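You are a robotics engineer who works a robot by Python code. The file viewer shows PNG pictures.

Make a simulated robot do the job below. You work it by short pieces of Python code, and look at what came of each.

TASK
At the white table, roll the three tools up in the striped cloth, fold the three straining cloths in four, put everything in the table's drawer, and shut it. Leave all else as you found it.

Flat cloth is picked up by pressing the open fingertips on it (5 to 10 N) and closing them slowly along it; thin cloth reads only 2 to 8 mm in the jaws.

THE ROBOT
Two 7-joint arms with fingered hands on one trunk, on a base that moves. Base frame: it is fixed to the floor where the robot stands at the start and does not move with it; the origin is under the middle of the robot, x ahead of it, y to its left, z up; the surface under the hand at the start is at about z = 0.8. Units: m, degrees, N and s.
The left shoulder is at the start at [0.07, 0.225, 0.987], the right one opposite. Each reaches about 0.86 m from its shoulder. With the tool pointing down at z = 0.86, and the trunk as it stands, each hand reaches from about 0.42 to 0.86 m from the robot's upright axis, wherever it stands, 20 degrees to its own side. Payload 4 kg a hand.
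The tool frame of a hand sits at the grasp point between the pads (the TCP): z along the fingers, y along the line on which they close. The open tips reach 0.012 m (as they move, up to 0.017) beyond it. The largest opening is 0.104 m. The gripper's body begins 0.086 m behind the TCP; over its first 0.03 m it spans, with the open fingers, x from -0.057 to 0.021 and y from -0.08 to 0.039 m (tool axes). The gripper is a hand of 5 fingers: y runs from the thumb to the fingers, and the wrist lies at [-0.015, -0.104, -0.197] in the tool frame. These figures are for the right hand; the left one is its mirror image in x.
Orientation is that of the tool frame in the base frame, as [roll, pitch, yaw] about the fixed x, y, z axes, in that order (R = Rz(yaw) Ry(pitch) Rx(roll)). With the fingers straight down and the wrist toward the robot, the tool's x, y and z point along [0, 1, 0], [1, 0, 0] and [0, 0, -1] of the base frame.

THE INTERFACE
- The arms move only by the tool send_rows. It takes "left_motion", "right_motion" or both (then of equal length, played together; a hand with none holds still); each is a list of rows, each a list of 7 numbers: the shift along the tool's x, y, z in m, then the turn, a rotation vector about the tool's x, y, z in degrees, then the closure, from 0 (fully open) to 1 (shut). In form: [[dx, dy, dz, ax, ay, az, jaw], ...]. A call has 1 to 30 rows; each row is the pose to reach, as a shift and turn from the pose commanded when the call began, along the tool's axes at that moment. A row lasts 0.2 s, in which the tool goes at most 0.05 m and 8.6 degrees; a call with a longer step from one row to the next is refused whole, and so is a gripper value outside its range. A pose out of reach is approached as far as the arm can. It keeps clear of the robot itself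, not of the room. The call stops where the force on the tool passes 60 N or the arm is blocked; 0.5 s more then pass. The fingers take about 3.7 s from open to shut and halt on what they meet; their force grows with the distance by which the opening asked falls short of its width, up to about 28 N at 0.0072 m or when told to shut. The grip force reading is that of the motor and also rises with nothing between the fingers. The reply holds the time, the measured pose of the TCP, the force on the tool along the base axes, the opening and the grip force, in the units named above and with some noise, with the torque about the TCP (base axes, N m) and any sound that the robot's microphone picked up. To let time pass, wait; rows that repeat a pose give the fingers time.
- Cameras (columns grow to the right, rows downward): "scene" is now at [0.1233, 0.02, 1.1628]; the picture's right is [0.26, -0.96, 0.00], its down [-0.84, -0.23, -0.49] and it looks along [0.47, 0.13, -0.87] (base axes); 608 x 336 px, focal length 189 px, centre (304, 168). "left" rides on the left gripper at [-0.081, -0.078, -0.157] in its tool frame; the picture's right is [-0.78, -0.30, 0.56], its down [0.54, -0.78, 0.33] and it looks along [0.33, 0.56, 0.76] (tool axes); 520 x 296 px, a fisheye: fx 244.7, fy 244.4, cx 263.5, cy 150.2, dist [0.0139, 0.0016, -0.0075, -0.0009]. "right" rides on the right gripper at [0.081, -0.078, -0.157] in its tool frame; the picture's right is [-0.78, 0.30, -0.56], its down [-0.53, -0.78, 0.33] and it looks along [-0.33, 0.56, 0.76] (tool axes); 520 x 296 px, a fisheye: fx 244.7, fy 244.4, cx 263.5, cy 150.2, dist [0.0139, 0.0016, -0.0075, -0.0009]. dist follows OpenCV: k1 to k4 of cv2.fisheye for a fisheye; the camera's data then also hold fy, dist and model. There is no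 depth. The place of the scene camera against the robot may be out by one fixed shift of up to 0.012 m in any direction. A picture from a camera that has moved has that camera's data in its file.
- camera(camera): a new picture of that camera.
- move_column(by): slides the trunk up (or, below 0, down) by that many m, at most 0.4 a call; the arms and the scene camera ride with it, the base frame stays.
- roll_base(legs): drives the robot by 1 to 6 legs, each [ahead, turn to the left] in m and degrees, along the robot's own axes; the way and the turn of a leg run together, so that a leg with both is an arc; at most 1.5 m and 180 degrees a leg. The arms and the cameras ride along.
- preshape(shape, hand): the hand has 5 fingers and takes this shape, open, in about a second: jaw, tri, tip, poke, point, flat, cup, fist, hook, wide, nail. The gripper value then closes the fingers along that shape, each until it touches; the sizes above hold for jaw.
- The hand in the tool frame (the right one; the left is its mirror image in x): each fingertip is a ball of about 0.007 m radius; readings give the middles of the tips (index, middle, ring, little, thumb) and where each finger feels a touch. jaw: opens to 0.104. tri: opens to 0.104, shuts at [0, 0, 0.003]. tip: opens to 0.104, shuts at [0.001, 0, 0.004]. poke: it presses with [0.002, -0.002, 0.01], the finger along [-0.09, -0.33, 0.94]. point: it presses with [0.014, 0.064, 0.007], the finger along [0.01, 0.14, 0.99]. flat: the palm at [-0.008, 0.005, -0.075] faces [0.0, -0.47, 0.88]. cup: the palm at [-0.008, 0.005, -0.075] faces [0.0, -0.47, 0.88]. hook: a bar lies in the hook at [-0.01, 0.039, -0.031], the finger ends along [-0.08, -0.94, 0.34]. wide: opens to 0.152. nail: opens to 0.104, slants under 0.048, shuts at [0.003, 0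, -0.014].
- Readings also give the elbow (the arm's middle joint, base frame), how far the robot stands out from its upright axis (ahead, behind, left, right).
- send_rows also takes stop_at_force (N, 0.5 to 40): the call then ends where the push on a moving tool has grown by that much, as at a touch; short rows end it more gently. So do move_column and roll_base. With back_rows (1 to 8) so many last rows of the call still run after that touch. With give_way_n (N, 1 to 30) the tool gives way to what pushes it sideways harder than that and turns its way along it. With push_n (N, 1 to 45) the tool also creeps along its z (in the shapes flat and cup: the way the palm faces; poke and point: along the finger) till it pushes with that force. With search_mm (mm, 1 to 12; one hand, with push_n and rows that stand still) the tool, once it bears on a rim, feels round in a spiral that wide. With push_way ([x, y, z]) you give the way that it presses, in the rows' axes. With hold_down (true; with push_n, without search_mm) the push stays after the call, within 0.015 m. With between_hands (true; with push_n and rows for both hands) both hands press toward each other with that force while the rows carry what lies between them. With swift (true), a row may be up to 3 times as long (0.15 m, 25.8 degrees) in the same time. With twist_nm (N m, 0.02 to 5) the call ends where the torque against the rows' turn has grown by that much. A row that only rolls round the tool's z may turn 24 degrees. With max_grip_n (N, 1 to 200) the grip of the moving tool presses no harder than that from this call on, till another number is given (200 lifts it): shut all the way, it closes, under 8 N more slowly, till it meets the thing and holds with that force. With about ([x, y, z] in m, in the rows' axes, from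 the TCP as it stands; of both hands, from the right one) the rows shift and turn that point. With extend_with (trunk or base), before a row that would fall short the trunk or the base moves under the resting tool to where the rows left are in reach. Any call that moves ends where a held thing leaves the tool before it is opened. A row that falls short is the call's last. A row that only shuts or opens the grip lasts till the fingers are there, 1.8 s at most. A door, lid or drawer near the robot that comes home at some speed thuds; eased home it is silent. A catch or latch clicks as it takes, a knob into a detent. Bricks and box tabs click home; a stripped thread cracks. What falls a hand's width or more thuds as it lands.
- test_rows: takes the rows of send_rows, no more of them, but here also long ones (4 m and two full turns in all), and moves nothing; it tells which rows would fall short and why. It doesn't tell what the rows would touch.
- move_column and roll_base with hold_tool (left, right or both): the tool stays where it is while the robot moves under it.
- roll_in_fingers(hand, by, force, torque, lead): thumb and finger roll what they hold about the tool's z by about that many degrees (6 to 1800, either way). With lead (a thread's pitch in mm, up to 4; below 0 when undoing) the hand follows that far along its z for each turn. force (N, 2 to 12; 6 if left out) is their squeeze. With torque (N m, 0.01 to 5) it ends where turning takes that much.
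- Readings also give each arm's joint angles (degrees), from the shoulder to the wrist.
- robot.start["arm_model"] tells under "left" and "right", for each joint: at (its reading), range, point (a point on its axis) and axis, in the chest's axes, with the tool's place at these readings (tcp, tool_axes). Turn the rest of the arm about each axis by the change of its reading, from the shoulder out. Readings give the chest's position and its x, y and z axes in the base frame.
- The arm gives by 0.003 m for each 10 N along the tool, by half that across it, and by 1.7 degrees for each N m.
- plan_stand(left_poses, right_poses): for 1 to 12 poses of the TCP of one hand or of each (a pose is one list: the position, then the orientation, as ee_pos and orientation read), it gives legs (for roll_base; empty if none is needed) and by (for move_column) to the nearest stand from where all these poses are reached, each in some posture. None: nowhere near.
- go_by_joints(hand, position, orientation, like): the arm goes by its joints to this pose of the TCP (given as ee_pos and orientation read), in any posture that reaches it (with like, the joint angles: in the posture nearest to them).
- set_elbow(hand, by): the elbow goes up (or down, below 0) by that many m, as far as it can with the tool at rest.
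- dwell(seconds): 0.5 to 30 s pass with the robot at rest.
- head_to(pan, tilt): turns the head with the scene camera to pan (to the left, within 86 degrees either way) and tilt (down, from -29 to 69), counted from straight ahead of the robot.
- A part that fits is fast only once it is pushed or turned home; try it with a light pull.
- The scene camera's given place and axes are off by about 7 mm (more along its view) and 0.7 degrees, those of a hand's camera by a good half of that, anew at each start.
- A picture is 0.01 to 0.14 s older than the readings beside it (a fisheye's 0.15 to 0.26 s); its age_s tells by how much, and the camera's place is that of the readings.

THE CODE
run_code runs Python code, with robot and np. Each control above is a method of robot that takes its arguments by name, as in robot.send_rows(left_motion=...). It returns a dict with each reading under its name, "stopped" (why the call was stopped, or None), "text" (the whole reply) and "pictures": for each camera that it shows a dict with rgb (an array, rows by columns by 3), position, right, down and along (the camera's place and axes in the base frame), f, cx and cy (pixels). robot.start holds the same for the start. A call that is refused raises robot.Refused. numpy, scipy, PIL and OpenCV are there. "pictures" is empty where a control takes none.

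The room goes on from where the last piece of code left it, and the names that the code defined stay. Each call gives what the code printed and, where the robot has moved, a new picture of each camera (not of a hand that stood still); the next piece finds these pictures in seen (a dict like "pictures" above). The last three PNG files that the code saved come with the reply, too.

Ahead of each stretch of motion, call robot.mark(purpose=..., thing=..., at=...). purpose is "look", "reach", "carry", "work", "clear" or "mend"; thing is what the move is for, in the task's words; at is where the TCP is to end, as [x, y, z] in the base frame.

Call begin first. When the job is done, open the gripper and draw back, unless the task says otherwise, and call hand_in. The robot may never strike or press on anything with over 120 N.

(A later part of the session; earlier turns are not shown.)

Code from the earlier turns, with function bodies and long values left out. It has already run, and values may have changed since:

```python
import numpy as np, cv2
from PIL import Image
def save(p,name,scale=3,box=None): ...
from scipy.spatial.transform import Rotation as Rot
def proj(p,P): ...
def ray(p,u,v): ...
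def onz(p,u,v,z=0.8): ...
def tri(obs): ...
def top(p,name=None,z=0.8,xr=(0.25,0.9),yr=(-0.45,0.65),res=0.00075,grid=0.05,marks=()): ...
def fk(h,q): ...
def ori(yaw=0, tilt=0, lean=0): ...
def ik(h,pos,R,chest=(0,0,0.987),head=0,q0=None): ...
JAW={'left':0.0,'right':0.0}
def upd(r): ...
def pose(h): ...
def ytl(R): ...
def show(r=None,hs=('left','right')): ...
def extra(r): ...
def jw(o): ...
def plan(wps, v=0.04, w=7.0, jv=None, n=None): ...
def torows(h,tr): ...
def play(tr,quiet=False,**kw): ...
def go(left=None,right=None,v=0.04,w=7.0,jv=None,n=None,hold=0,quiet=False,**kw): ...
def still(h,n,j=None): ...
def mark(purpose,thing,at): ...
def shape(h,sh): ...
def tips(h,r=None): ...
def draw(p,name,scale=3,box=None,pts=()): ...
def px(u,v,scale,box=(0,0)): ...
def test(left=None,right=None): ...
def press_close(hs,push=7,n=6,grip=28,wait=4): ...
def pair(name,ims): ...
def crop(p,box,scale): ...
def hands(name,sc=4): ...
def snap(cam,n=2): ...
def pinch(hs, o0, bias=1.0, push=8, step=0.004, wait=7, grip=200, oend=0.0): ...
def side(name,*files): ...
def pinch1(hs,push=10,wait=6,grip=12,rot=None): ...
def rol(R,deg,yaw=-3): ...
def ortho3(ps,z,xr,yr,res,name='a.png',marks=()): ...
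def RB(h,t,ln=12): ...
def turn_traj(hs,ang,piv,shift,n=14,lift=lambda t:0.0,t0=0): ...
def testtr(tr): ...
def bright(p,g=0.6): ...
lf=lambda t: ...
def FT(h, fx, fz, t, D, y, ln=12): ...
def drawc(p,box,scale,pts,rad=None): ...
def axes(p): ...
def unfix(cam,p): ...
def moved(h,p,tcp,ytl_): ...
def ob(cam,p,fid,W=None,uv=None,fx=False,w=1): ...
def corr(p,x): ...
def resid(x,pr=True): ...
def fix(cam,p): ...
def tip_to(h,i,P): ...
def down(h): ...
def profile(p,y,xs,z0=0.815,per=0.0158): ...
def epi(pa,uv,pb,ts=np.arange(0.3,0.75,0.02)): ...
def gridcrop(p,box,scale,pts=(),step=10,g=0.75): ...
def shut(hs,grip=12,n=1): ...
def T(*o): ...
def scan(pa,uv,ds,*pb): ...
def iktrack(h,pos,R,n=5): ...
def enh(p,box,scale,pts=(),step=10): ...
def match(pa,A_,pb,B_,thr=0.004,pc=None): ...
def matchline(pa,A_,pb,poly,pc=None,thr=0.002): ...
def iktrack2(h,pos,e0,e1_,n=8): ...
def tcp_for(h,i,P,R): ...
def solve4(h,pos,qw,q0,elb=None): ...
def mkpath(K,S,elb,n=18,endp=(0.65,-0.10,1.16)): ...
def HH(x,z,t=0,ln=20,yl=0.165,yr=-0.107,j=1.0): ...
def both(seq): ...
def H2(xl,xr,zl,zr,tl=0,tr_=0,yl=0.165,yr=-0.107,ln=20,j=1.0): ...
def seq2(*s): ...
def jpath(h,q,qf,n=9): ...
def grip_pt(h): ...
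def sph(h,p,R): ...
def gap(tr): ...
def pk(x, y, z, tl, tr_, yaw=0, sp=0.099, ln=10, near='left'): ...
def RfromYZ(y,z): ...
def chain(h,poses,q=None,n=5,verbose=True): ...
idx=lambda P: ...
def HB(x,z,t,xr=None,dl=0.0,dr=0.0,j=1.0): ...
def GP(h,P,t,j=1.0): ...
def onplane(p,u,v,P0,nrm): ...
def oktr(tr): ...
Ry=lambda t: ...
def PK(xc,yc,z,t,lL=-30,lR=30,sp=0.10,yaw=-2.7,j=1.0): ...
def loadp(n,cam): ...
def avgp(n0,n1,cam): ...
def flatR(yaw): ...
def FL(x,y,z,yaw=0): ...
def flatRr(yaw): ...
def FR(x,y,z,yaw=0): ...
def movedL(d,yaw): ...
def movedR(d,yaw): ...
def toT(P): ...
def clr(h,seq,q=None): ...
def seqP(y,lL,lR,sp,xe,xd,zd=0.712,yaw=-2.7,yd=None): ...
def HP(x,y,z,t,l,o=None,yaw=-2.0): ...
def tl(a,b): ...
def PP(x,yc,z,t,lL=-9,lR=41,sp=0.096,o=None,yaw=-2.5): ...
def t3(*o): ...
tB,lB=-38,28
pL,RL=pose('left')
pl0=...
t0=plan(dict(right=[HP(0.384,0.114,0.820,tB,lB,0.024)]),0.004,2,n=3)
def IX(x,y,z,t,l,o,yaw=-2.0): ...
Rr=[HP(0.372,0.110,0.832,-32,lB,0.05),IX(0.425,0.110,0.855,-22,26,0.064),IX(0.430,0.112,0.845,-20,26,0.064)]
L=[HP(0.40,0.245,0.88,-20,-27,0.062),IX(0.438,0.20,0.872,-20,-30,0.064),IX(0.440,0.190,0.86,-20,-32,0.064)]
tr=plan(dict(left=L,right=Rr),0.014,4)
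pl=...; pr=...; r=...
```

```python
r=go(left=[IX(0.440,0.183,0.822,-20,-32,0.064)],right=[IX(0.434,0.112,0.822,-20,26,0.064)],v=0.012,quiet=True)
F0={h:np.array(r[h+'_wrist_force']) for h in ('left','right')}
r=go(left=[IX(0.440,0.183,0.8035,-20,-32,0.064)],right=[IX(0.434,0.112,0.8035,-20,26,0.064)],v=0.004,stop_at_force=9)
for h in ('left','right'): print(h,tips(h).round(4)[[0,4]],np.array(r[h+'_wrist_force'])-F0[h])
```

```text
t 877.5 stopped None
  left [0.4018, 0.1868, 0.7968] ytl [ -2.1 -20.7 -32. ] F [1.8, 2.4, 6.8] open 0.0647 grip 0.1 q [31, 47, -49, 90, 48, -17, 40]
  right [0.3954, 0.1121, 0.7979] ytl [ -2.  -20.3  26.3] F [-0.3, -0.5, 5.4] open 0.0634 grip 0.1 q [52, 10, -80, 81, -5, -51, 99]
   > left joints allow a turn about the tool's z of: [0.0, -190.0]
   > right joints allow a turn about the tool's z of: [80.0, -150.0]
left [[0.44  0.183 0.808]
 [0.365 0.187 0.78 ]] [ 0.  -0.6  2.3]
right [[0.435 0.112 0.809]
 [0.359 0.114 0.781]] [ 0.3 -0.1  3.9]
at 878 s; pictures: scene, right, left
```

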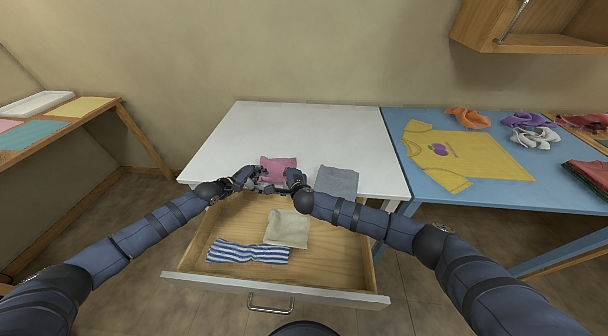

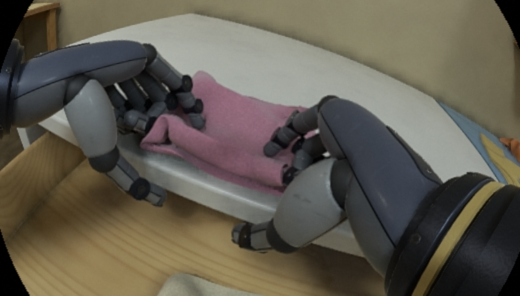

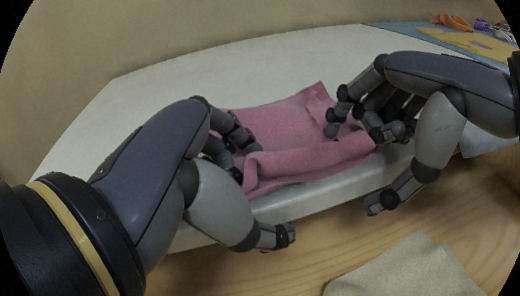

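```python
pL,RL=pose('left'); pR,RR=pose('right')
r=go(left=[(pL+[-0.002,0,-0.002],RL,JAW['left']),(pL+[-0.046,0.002,-0.002],RL,JAW['left'])],right=[(pR+[-0.002,0,-0.001],RR,JAW['right']),(pR+[-0.045,0.002,-0.001],RR,JAW['right'])],v=0.009)
for h in ('left','right'): print(h,tips(h).round(4)[[0,4]])
pl=snap('left',3); pr=snap('right',3); ps=snap('scene',4)
save(bright(pl,0.8),'l.png',5,(190,60,450,260)); save(bright(pr,0.8),'r.png',5,(90,60,350,260))
ortho3([ps,pl,pr],0.81,(0.30,0.54),(0.04,0.30),0.0005,'a.png')
```

```text
t 879.4 stopped None
  left [0.3576, 0.1884, 0.7963] ytl [ -1.9 -21.2 -32.1] F [4.0, 1.3, 6.2] open 0.064 grip 0.0 q [20, 50, -41, 100, 40, -19, 45]
  right [0.3515, 0.1138, 0.7979] ytl [ -2.1 -20.6  26.4] F [2.6, 0.0, 5.6] open 0.065 grip 0.0 q [48, 12, -81, 90, -9, -57, 101]
   > left joints allow a turn about the tool's z of: [10.0, -120.0]
   > right joints allow a turn about the tool's z of: [80.0, -280.0]
left [[0.395 0.185 0.807]
 [0.321 0.188 0.779]]
right [[0.389 0.114 0.808]
 [0.315 0.116 0.781]]
at 879 s; pictures: scene, right, left, l.png, r.png, a.png
```

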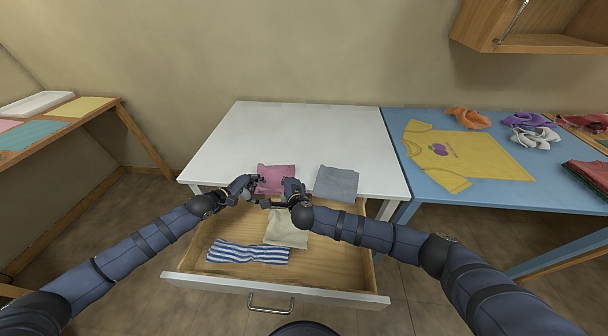

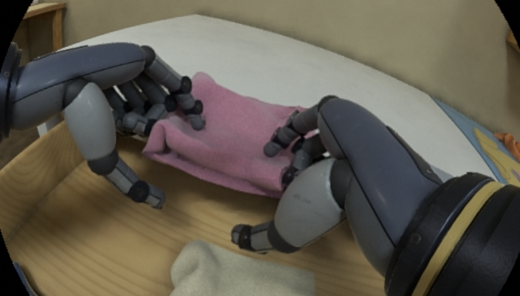

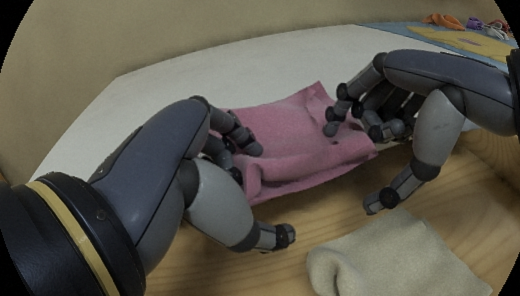

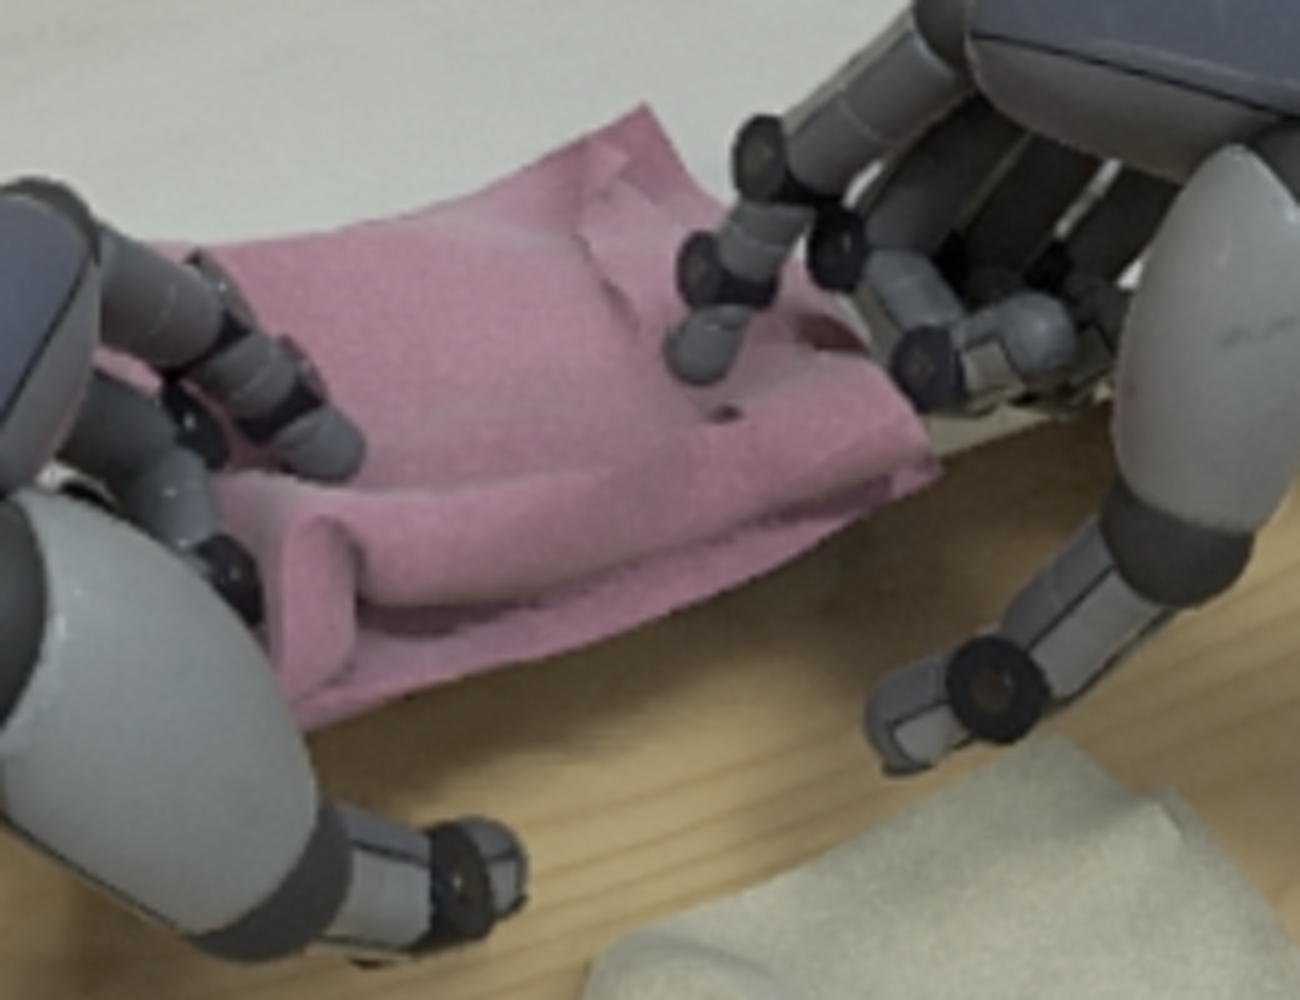

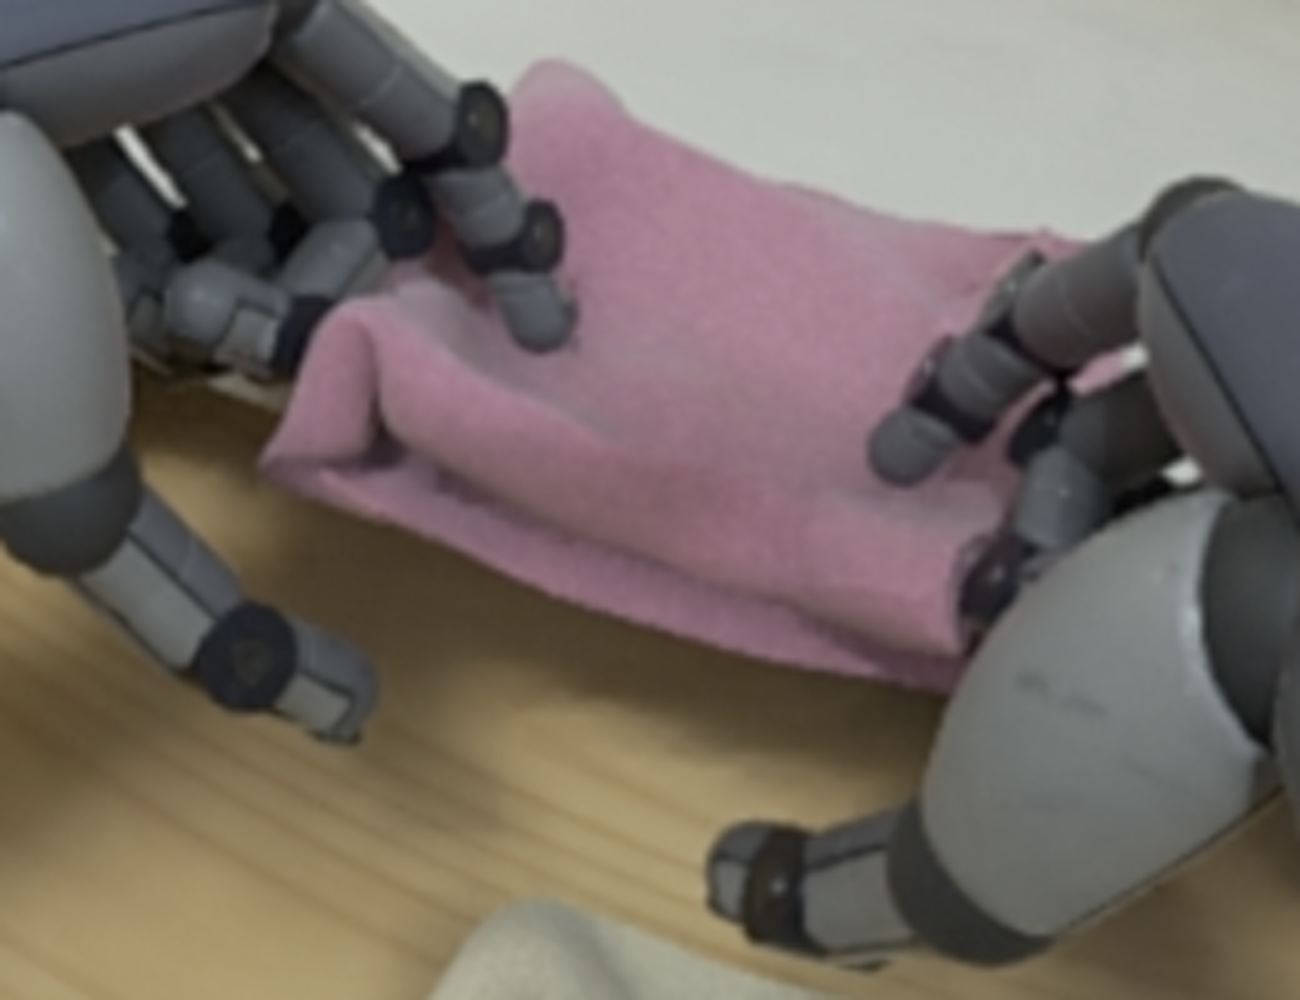

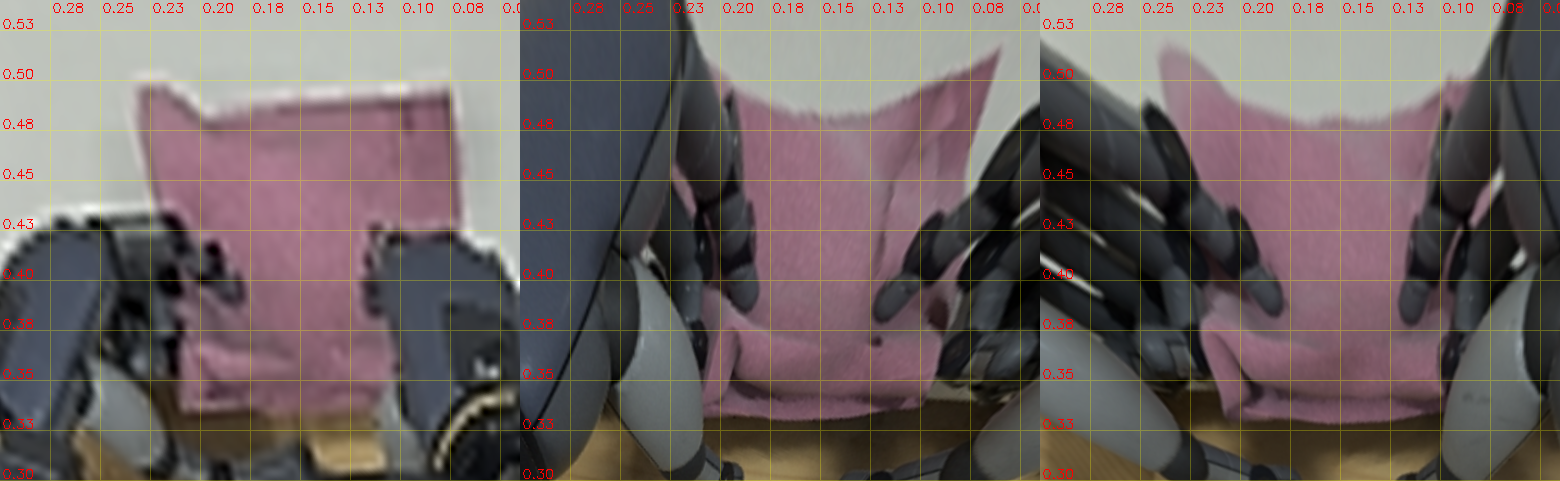

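```python
Rr=[HP(0.364,0.109,0.805,-32,32,0.064),HP(0.381,0.109,0.804,-44,38,0.054)]
R2=[HP(0.377,0.109,0.810,-44,38,0.032),HP(0.369,0.109,0.814,-44,38,0.014)]
clr('right',Rr+R2)
mark('reach','pink straining cloth',R2[-1][0])
r=go(right=Rr+R2,v=0.008,w=4,jv=0.06,stop_at_force=12); print(tips('right').round(4)[[0,4]])
if not r['stopped']: r=shut(['right'],12,2); JAW['right']=1.0
pl=snap('left',3); pr=snap('right',3)
save(bright(pl,0.8),'l.png',5,(190,60,450,260)); save(bright(pr,0.8),'r.png',5,(90,60,350,260))
```

```text
r [0.362 0.107 0.808] [ 44  15 -81  90 -28 -49 111] err 0.0 wr [ 0.19 -0.    0.89] {'top': (0.018, 11)}
r [0.379 0.107 0.806] [ 40  15 -79  81 -57 -39 131] err 0.0 wr [ 0.2  -0.02  0.84] {'top': (0.011, 12)}
r [0.375 0.107 0.812] [ 40  15 -80  83 -55 -40 129] err 0.0 wr [ 0.19 -0.02  0.84] {'top': (0.007, 12)}
r [0.367 0.107 0.816] [ 40  16 -80  85 -54 -41 128] err 0.0 wr [ 0.19 -0.02  0.85] {'top': (0.009, 12)}
t 883.4 stopped None
  right [0.366, 0.1065, 0.812] ytl [ -1.5 -43.4  37.1] F [1.4, -0.4, -0.6] open 0.0106 grip 2.5 q [40, 16, -80, 85, -53, -41, 126]
   > right joints allow a turn about the tool's z of: [90.0, -160.0]
[[0.372 0.109 0.816]
 [0.359 0.108 0.804]]
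t 884.6 stopped None
  right [0.3658, 0.1065, 0.8122] ytl [ -1.5 -43.4  37.1] F [1.1, -0.3, -1.0] open 0.0063 grip 12.3 q [40, 16, -80, 85, -53, -41, 126]
   > right joints allow a turn about the tool's z of: [90.0, -160.0]
right [0.003 0.006 0.004] [ 0.001 -0.009  0.002] 0.0154
at 885 s; pictures: scene, right, l.png, r.png
```

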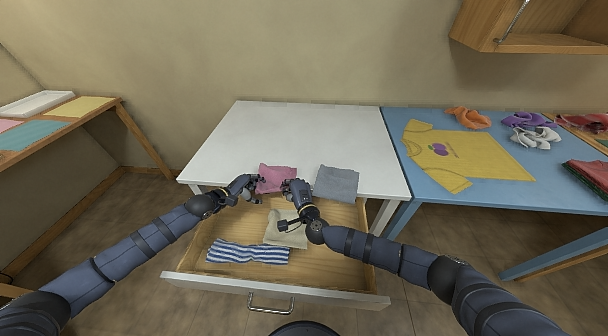

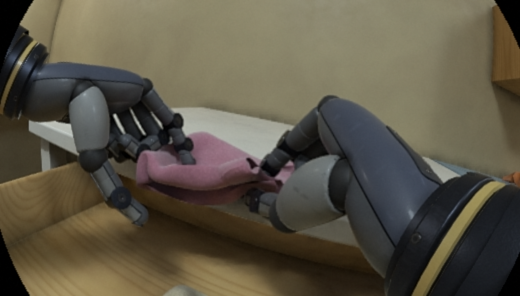

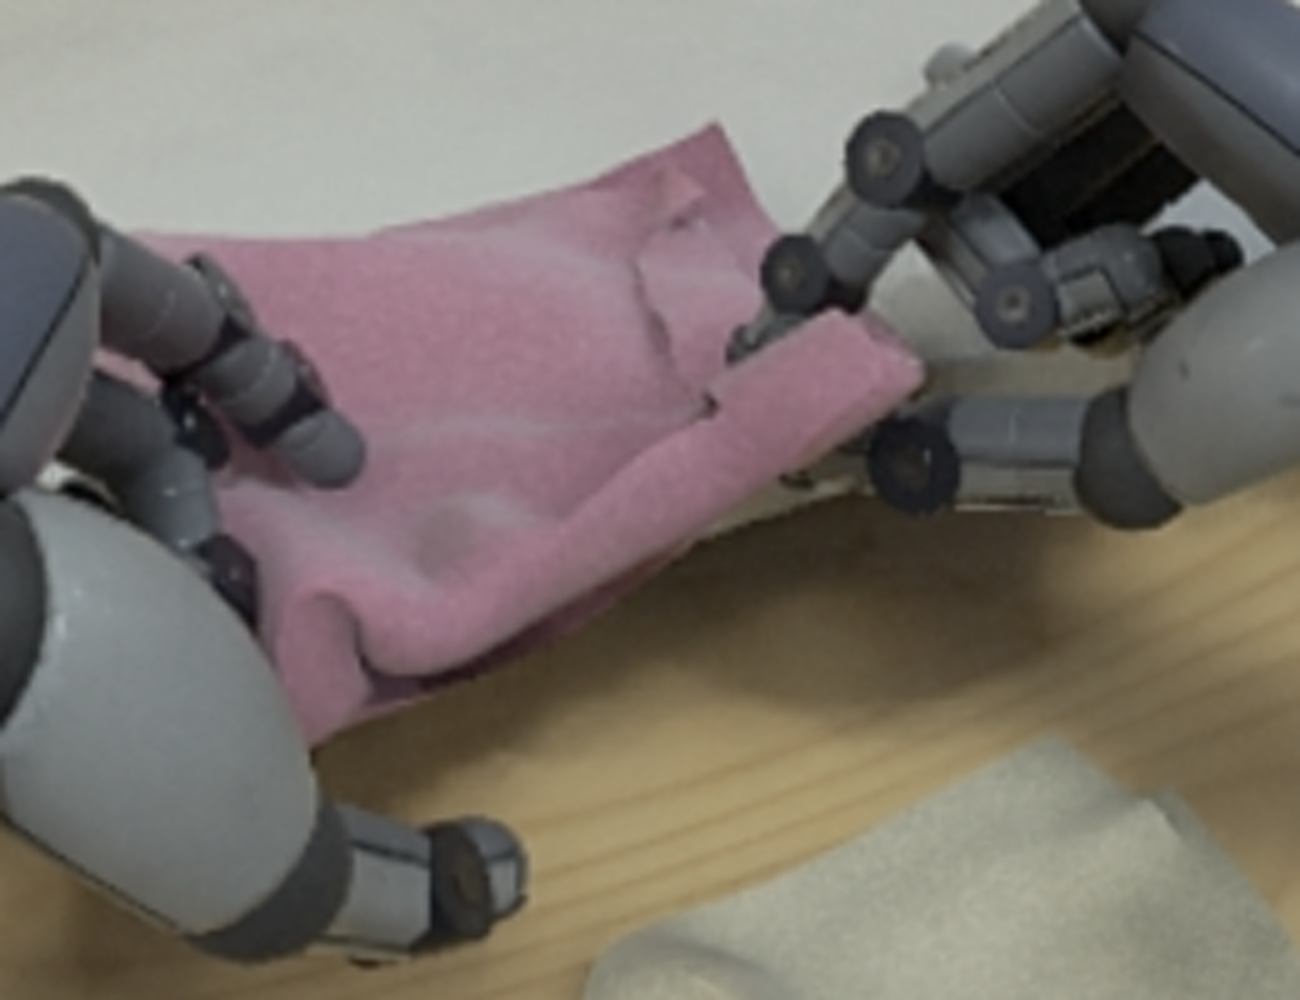

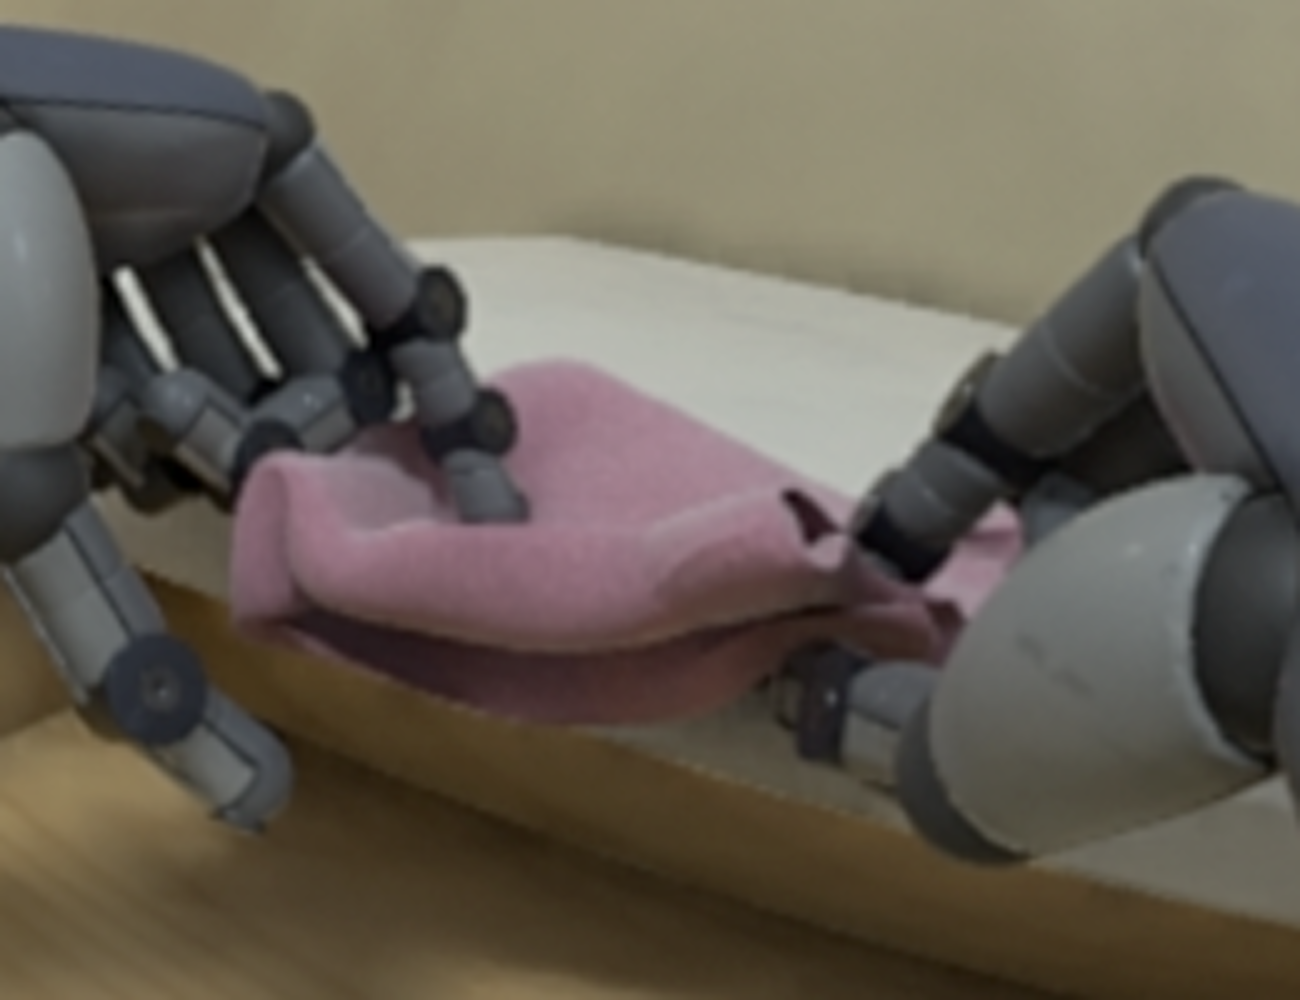

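```python
def TH(x,y,z,t,l,o,yaw=-2.0):
    R=Rot.from_euler('z',yaw,degrees=True)*rol(ori(0,0,l),t,0); return (np.array([x,y,z])-R.apply([0,-o/2-0.007,0.003]),R,jw(o))
pL,RL=pose('left'); pR,RR=pose('right')
L=[(pL+[-0.004,0.003,0.03],RL,JAW['left']),TH(0.315,0.190,0.812,-34,-26,0.06),TH(0.320,0.185,0.808,-42,-24,0.056)]
print(gap(dict(left=L,right=[(pR,RR,1)]*3))); clr('left',L)
tr=plan(dict(left=L),0.012,4)
if oktr(tr):
    mark('reach','pink straining cloth',L[-1][0]); r=play(tr); print(tips('left').round(4)[[0,4]])
    pl=snap('left',4); pr=snap('right',4)
    Image.fromarray(gridcrop(pl,(220,100,420,270),6,g=0.7)).save('l.png'); Image.fromarray(gridcrop(pr,(100,110,300,260),6,g=0.7)).save('r.png')
```

```text
[0.063 0.053 0.035]
l [0.354 0.191 0.827] [ 21  52 -39 104  40 -22  47] err 0.0 wr [0.2  0.31 0.94] {}
l [0.344 0.19  0.835] [  6  44 -25 110  18 -20  47] err 0.0 wr [0.17 0.3  0.92] {}
l [0.344 0.185 0.833] [  0  37 -20 109   9 -13  43] err 0.0 wr [0.15 0.29 0.89] {}
t 887.1 stopped None
  left [0.3437, 0.1859, 0.8295] ytl [ -1.9 -41.4 -24.1] F [3.2, 1.0, 1.7] open 0.0564 grip 0.1 q [0, 37, -20, 108, 8, -14, 44]
   > left joints allow a turn about the tool's z of: [280.0, -60.0]
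[[0.372 0.184 0.85 ]
 [0.318 0.185 0.804]]
at 887 s; pictures: scene, left, l.png, r.png
```

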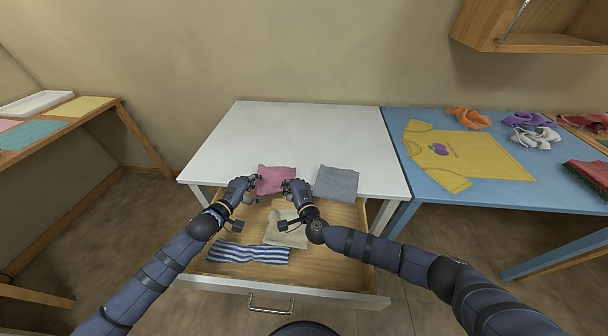

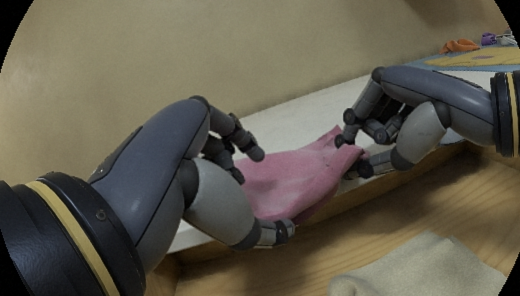

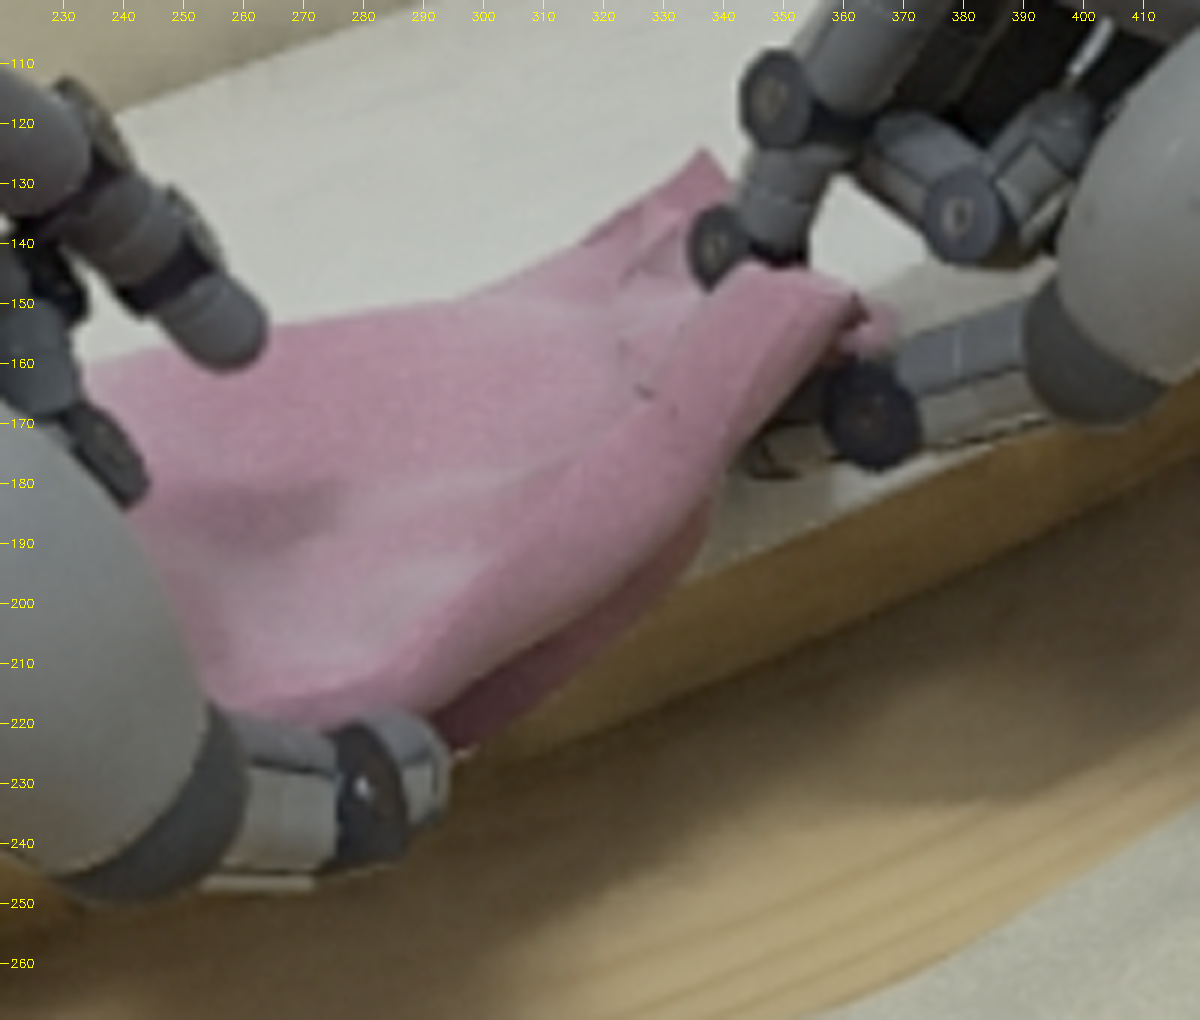

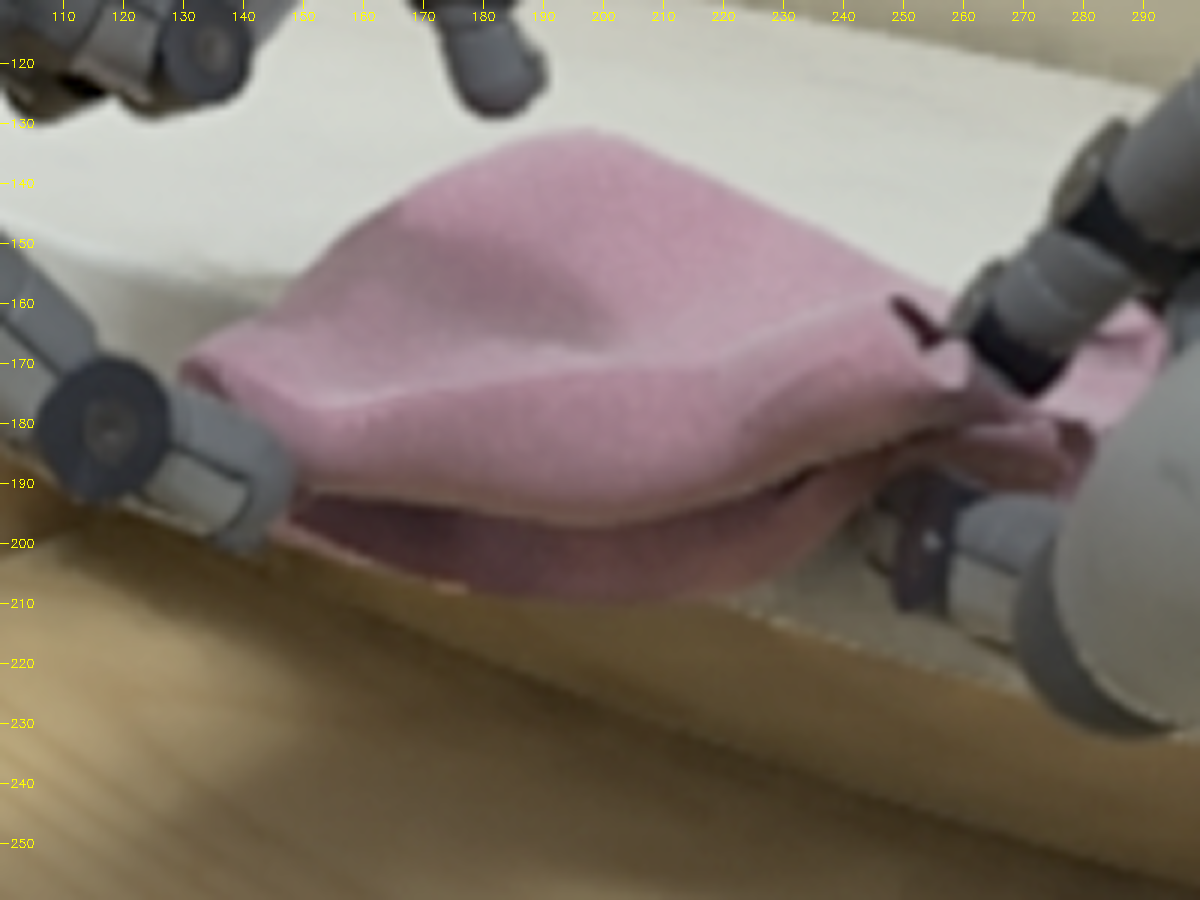

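```python
ps=snap('scene',4)
def onx(p,u,v,x):
    a=onz(p,u,v,0.8); c=np.array(p['position']); return c+(a-c)*(x-c[0])/(a[0]-c[0])
for n,u in (('spine end',(130,171)),('lower crease L',(146,199)),('lower crease mid',(175,208)),('lower crease R',(215,208)),('upper mid',(195,185))):
    print(n,[onx(pr,*u,x).round(3).tolist() for x in (0.33,0.34,0.35)])
print('L cam lower',[onx(pl,300,223,x).round(3).tolist() for x in (0.33,0.34,0.35)],[onx(pl,330,200,x).round(3).tolist() for x in (0.33,0.34,0.35)])
ortho3([ps],0.81,(0.30,0.54),(0.04,0.30),0.0004,'a.png')
```

```text
spine end [[0.33, 0.206, 0.81], [0.34, 0.214, 0.805], [0.35, 0.223, 0.8]]
lower crease L [[0.33, 0.188, 0.791], [0.34, 0.196, 0.784], [0.35, 0.204, 0.778]]
lower crease mid [[0.33, 0.161, 0.792], [0.34, 0.166, 0.786], [0.35, 0.172, 0.78]]
lower crease R [[0.33, 0.129, 0.803], [0.34, 0.132, 0.797], [0.35, 0.136, 0.792]]
upper mid [[0.33, 0.146, 0.816], [0.34, 0.15, 0.811], [0.35, 0.155, 0.806]]
L cam lower [[0.33, 0.173, 0.796], [0.34, 0.172, 0.789], [0.35, 0.171, 0.782]] [[0.33, 0.144, 0.805], [0.34, 0.142, 0.799], [0.35, 0.139, 0.792]]
at 887 s; pictures: a.png
```

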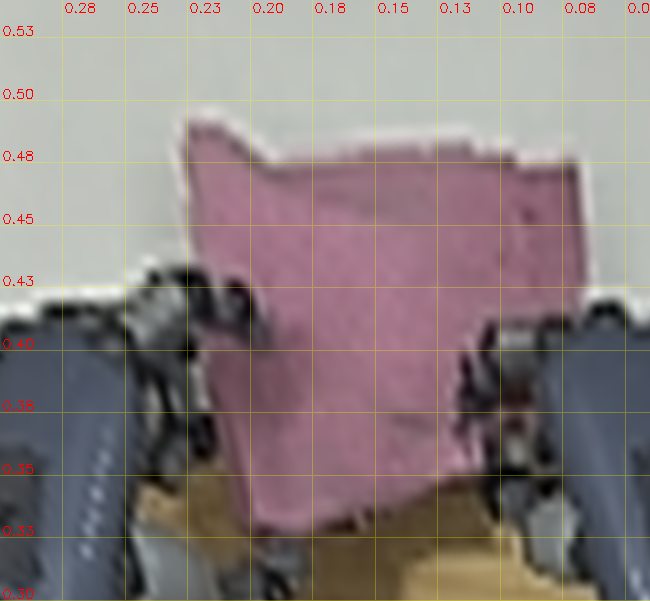

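```python
L=[TH(0.318,0.189,0.772,-44,-20,0.08),TH(0.362,0.191,0.770,-44,-19,0.08),HP(0.383,0.191,0.806,-44,-19,0.044),HP(0.369,0.191,0.814,-44,-19,0.014)]
pR,RR=pose('right'); print(gap(dict(left=L,right=[(pR,RR,1)]*4))); clr('left',L)
tr=plan(dict(left=L),0.009,4,jv=0.07)
if oktr(tr):
    r=play(tr,stop_at_force=12); print(tips('left').round(4)[[0,4]])
    if not r['stopped']: r=shut(['left'],12,2); JAW['left']=1.0
    pl=snap('left',3); pr=snap('right',3)
    save(bright(pl,0.8),'l.png',5,(190,60,450,260)); save(bright(pr,0.8),'r.png',5,(90,60,350,260))
```

```text
[0.023 0.018 0.02  0.022]
l [0.35  0.189 0.807] [ -2  31 -18 105   2 -10  41] err 0.0 wr [0.15 0.28 0.86] {'top': (0.029, 11)}
l [0.394 0.191 0.805] [  7  30 -21  97   3 -10  41] err 0.0 wr [0.2  0.28 0.86] {'top': (0.011, 12)}
l [0.38  0.192 0.809] [  4  30 -20 100   3 -11  41] err 0.0 wr [0.18 0.28 0.87] {'top': (0.01, 12)}
l [0.366 0.192 0.817] [  2  31 -19 104   3 -13  41] err 0.0 wr [0.17 0.28 0.87] {'top': (0.013, 12)}
t 893.5 stopped None
  left [0.3665, 0.1917, 0.8161] ytl [ -2.1 -43.6 -18.9] F [4.3, 0.3, 1.0] open 0.0152 grip 10.8 q [2, 31, -19, 104, 3, -13, 41]
   > left joints allow a turn about the tool's z of: [290.0, -50.0]
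[[0.372 0.189 0.82 ]
 [0.359 0.191 0.808]]
t 894.5 stopped None
  left [0.3666, 0.1918, 0.8161] ytl [ -2.1 -43.6 -18.9] F [4.2, 0.4, 1.2] open 0.0066 grip 11.7 q [2, 31, -19, 104, 3, -13, 41]
   > left joints allow a turn about the tool's z of: [290.0, -50.0]
left [-0.003  0.005  0.003] [-0.001 -0.009  0.002] 0.0151
at 895 s; pictures: scene, left, l.png, r.png
```

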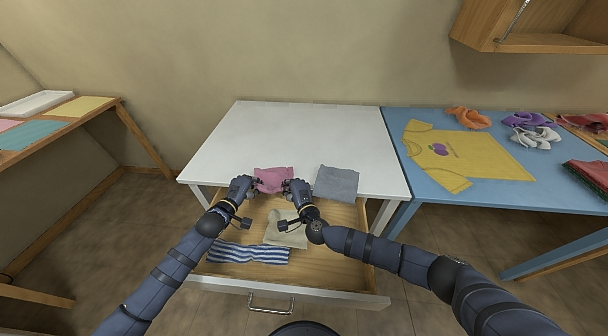

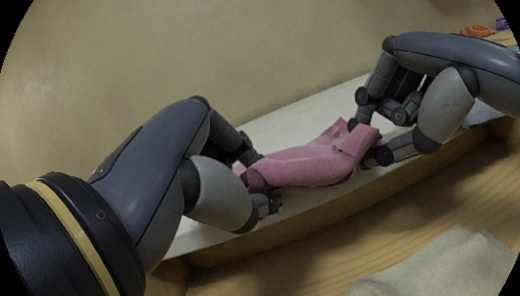

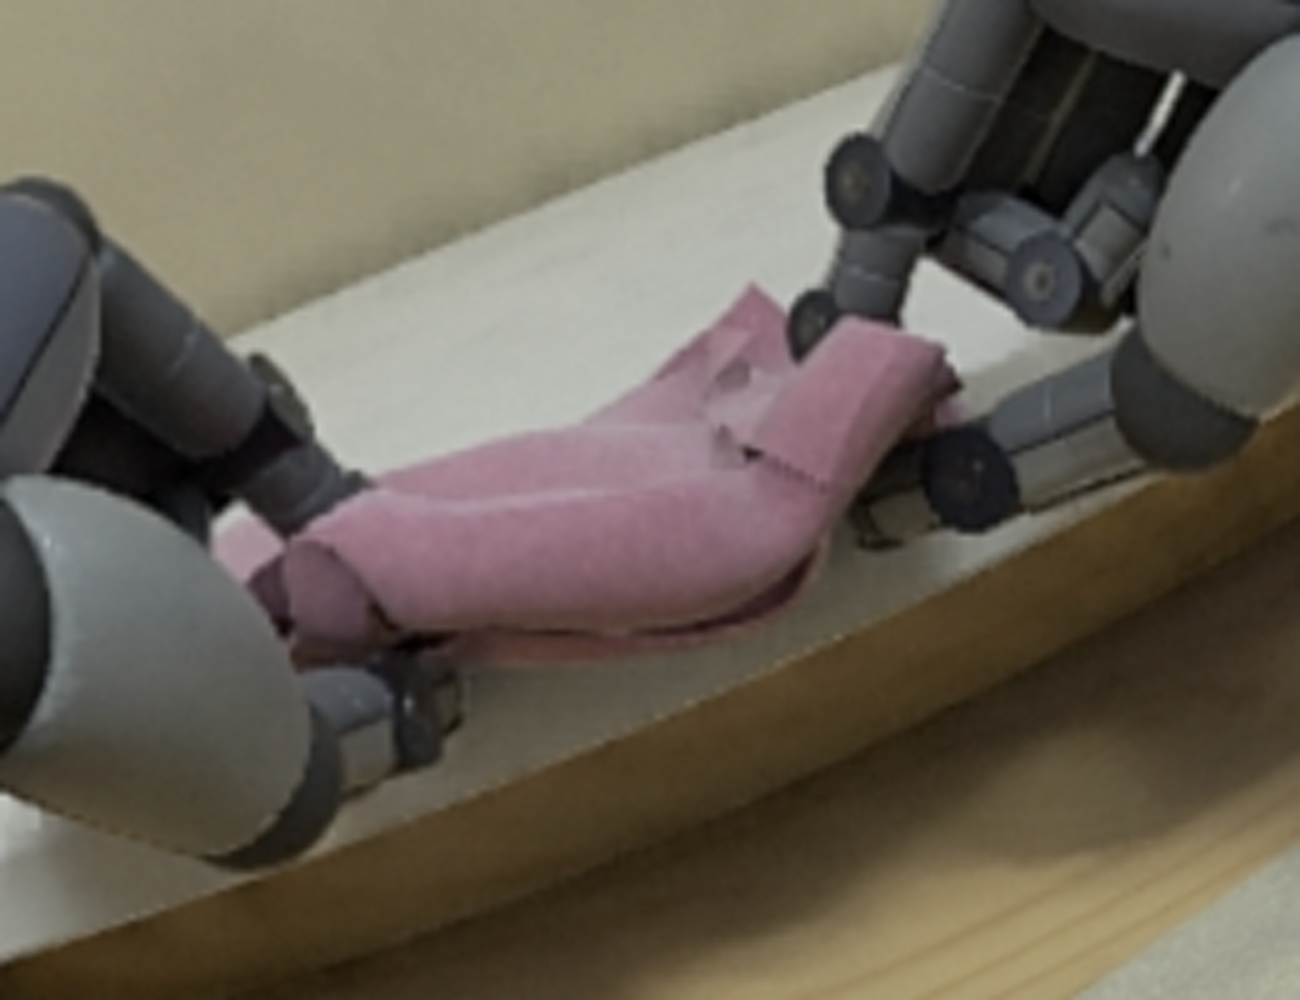

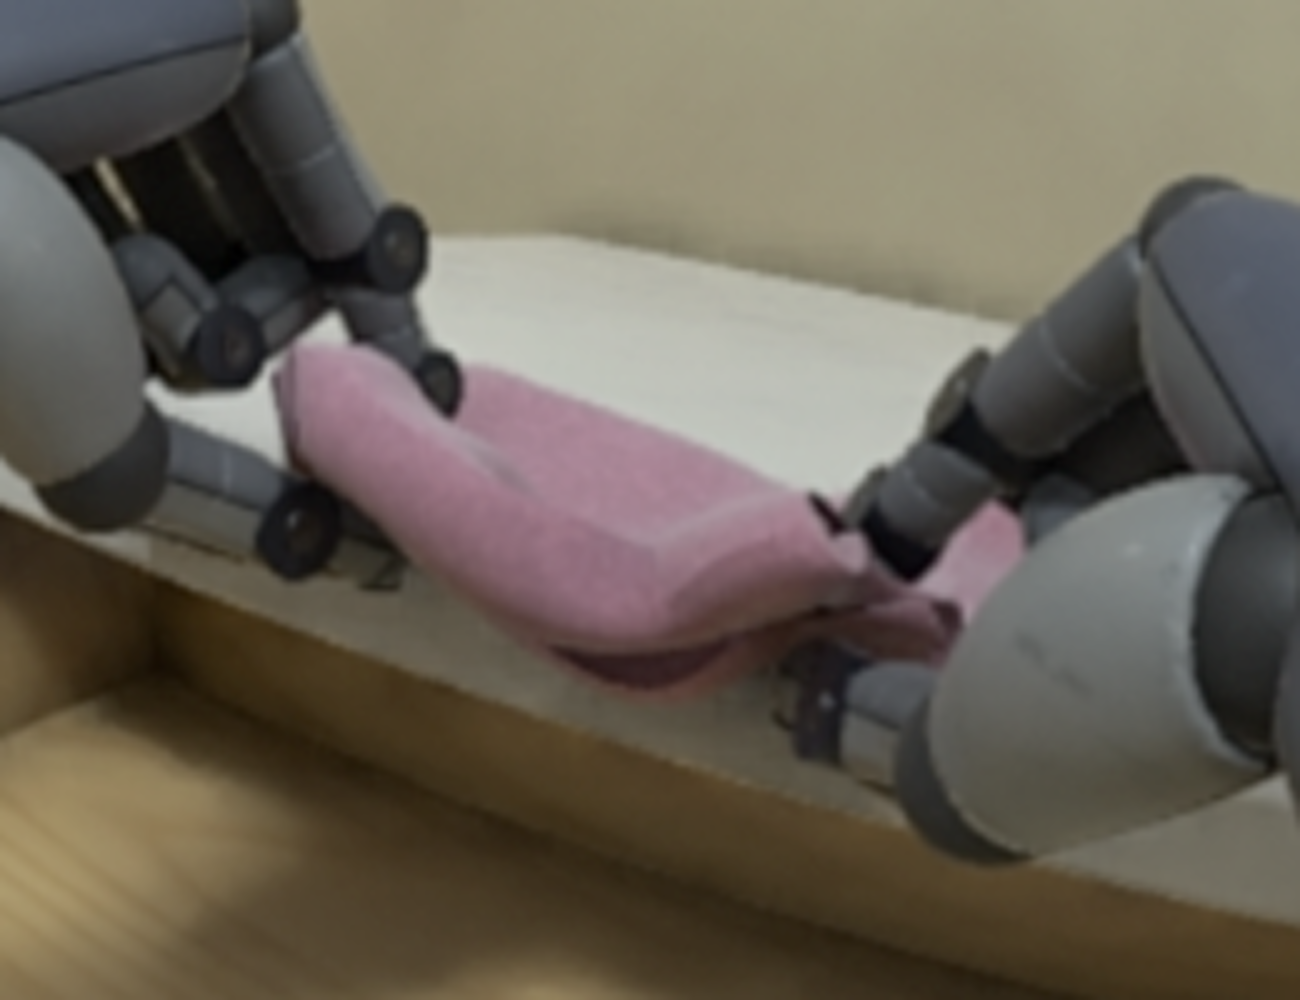

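```python
S=[PP(0.360,0.152,0.870,-30,-17,38,0.089),PP(0.345,0.175,0.945,-12,-14,39,0.093),PP(0.338,0.225,0.945,-4,-11,40,0.094),PP(0.357,0.260,0.895,0,-10,40,0.094),PP(0.364,0.262,0.850,0,-10,40,0.094)]
tr=plan(seq2(*S),0.022,5); print(len(tr['left']),gap(tr).min())
if oktr(tr):
    mark('carry','pink straining cloth',[0.237,0.31,0.716]); r=play(tr)
    ps=snap('scene',4); pl=snap('left',3); pr=snap('right',3)
    save(bright(pl,0.7),'l.png',3.5,(170,20,480,296)); save(bright(pr,0.7),'r.png',3.5,(50,20,360,296))
    Image.fromarray(gridcrop(ps,(200,160,290,225),12,g=0.8)).save('s.png')
```

```text
17 0.011
t 898.5 stopped None
  left [0.3661, 0.3095, 0.853] ytl [ -2.8  -0.2 -10.4] F [0.6, 0.8, 2.6] open 0.0069 grip 11.5 q [32, 52, -29, 98, 53, -65, 26]
  right [0.3612, 0.2132, 0.854] ytl [-2.2 -0.2 40.1] F [-0.2, 3.2, 1.6] open 0.0059 grip 11.9 q [59, 1, -78, 76, 23, -51, 99]
   > left joints allow a turn about the tool's z of: [130.0, -170.0]
   > right joints allow a turn about the tool's z of: [60.0, -110.0]
at 899 s; pictures: scene, right, left, l.png, r.png, s.png
```

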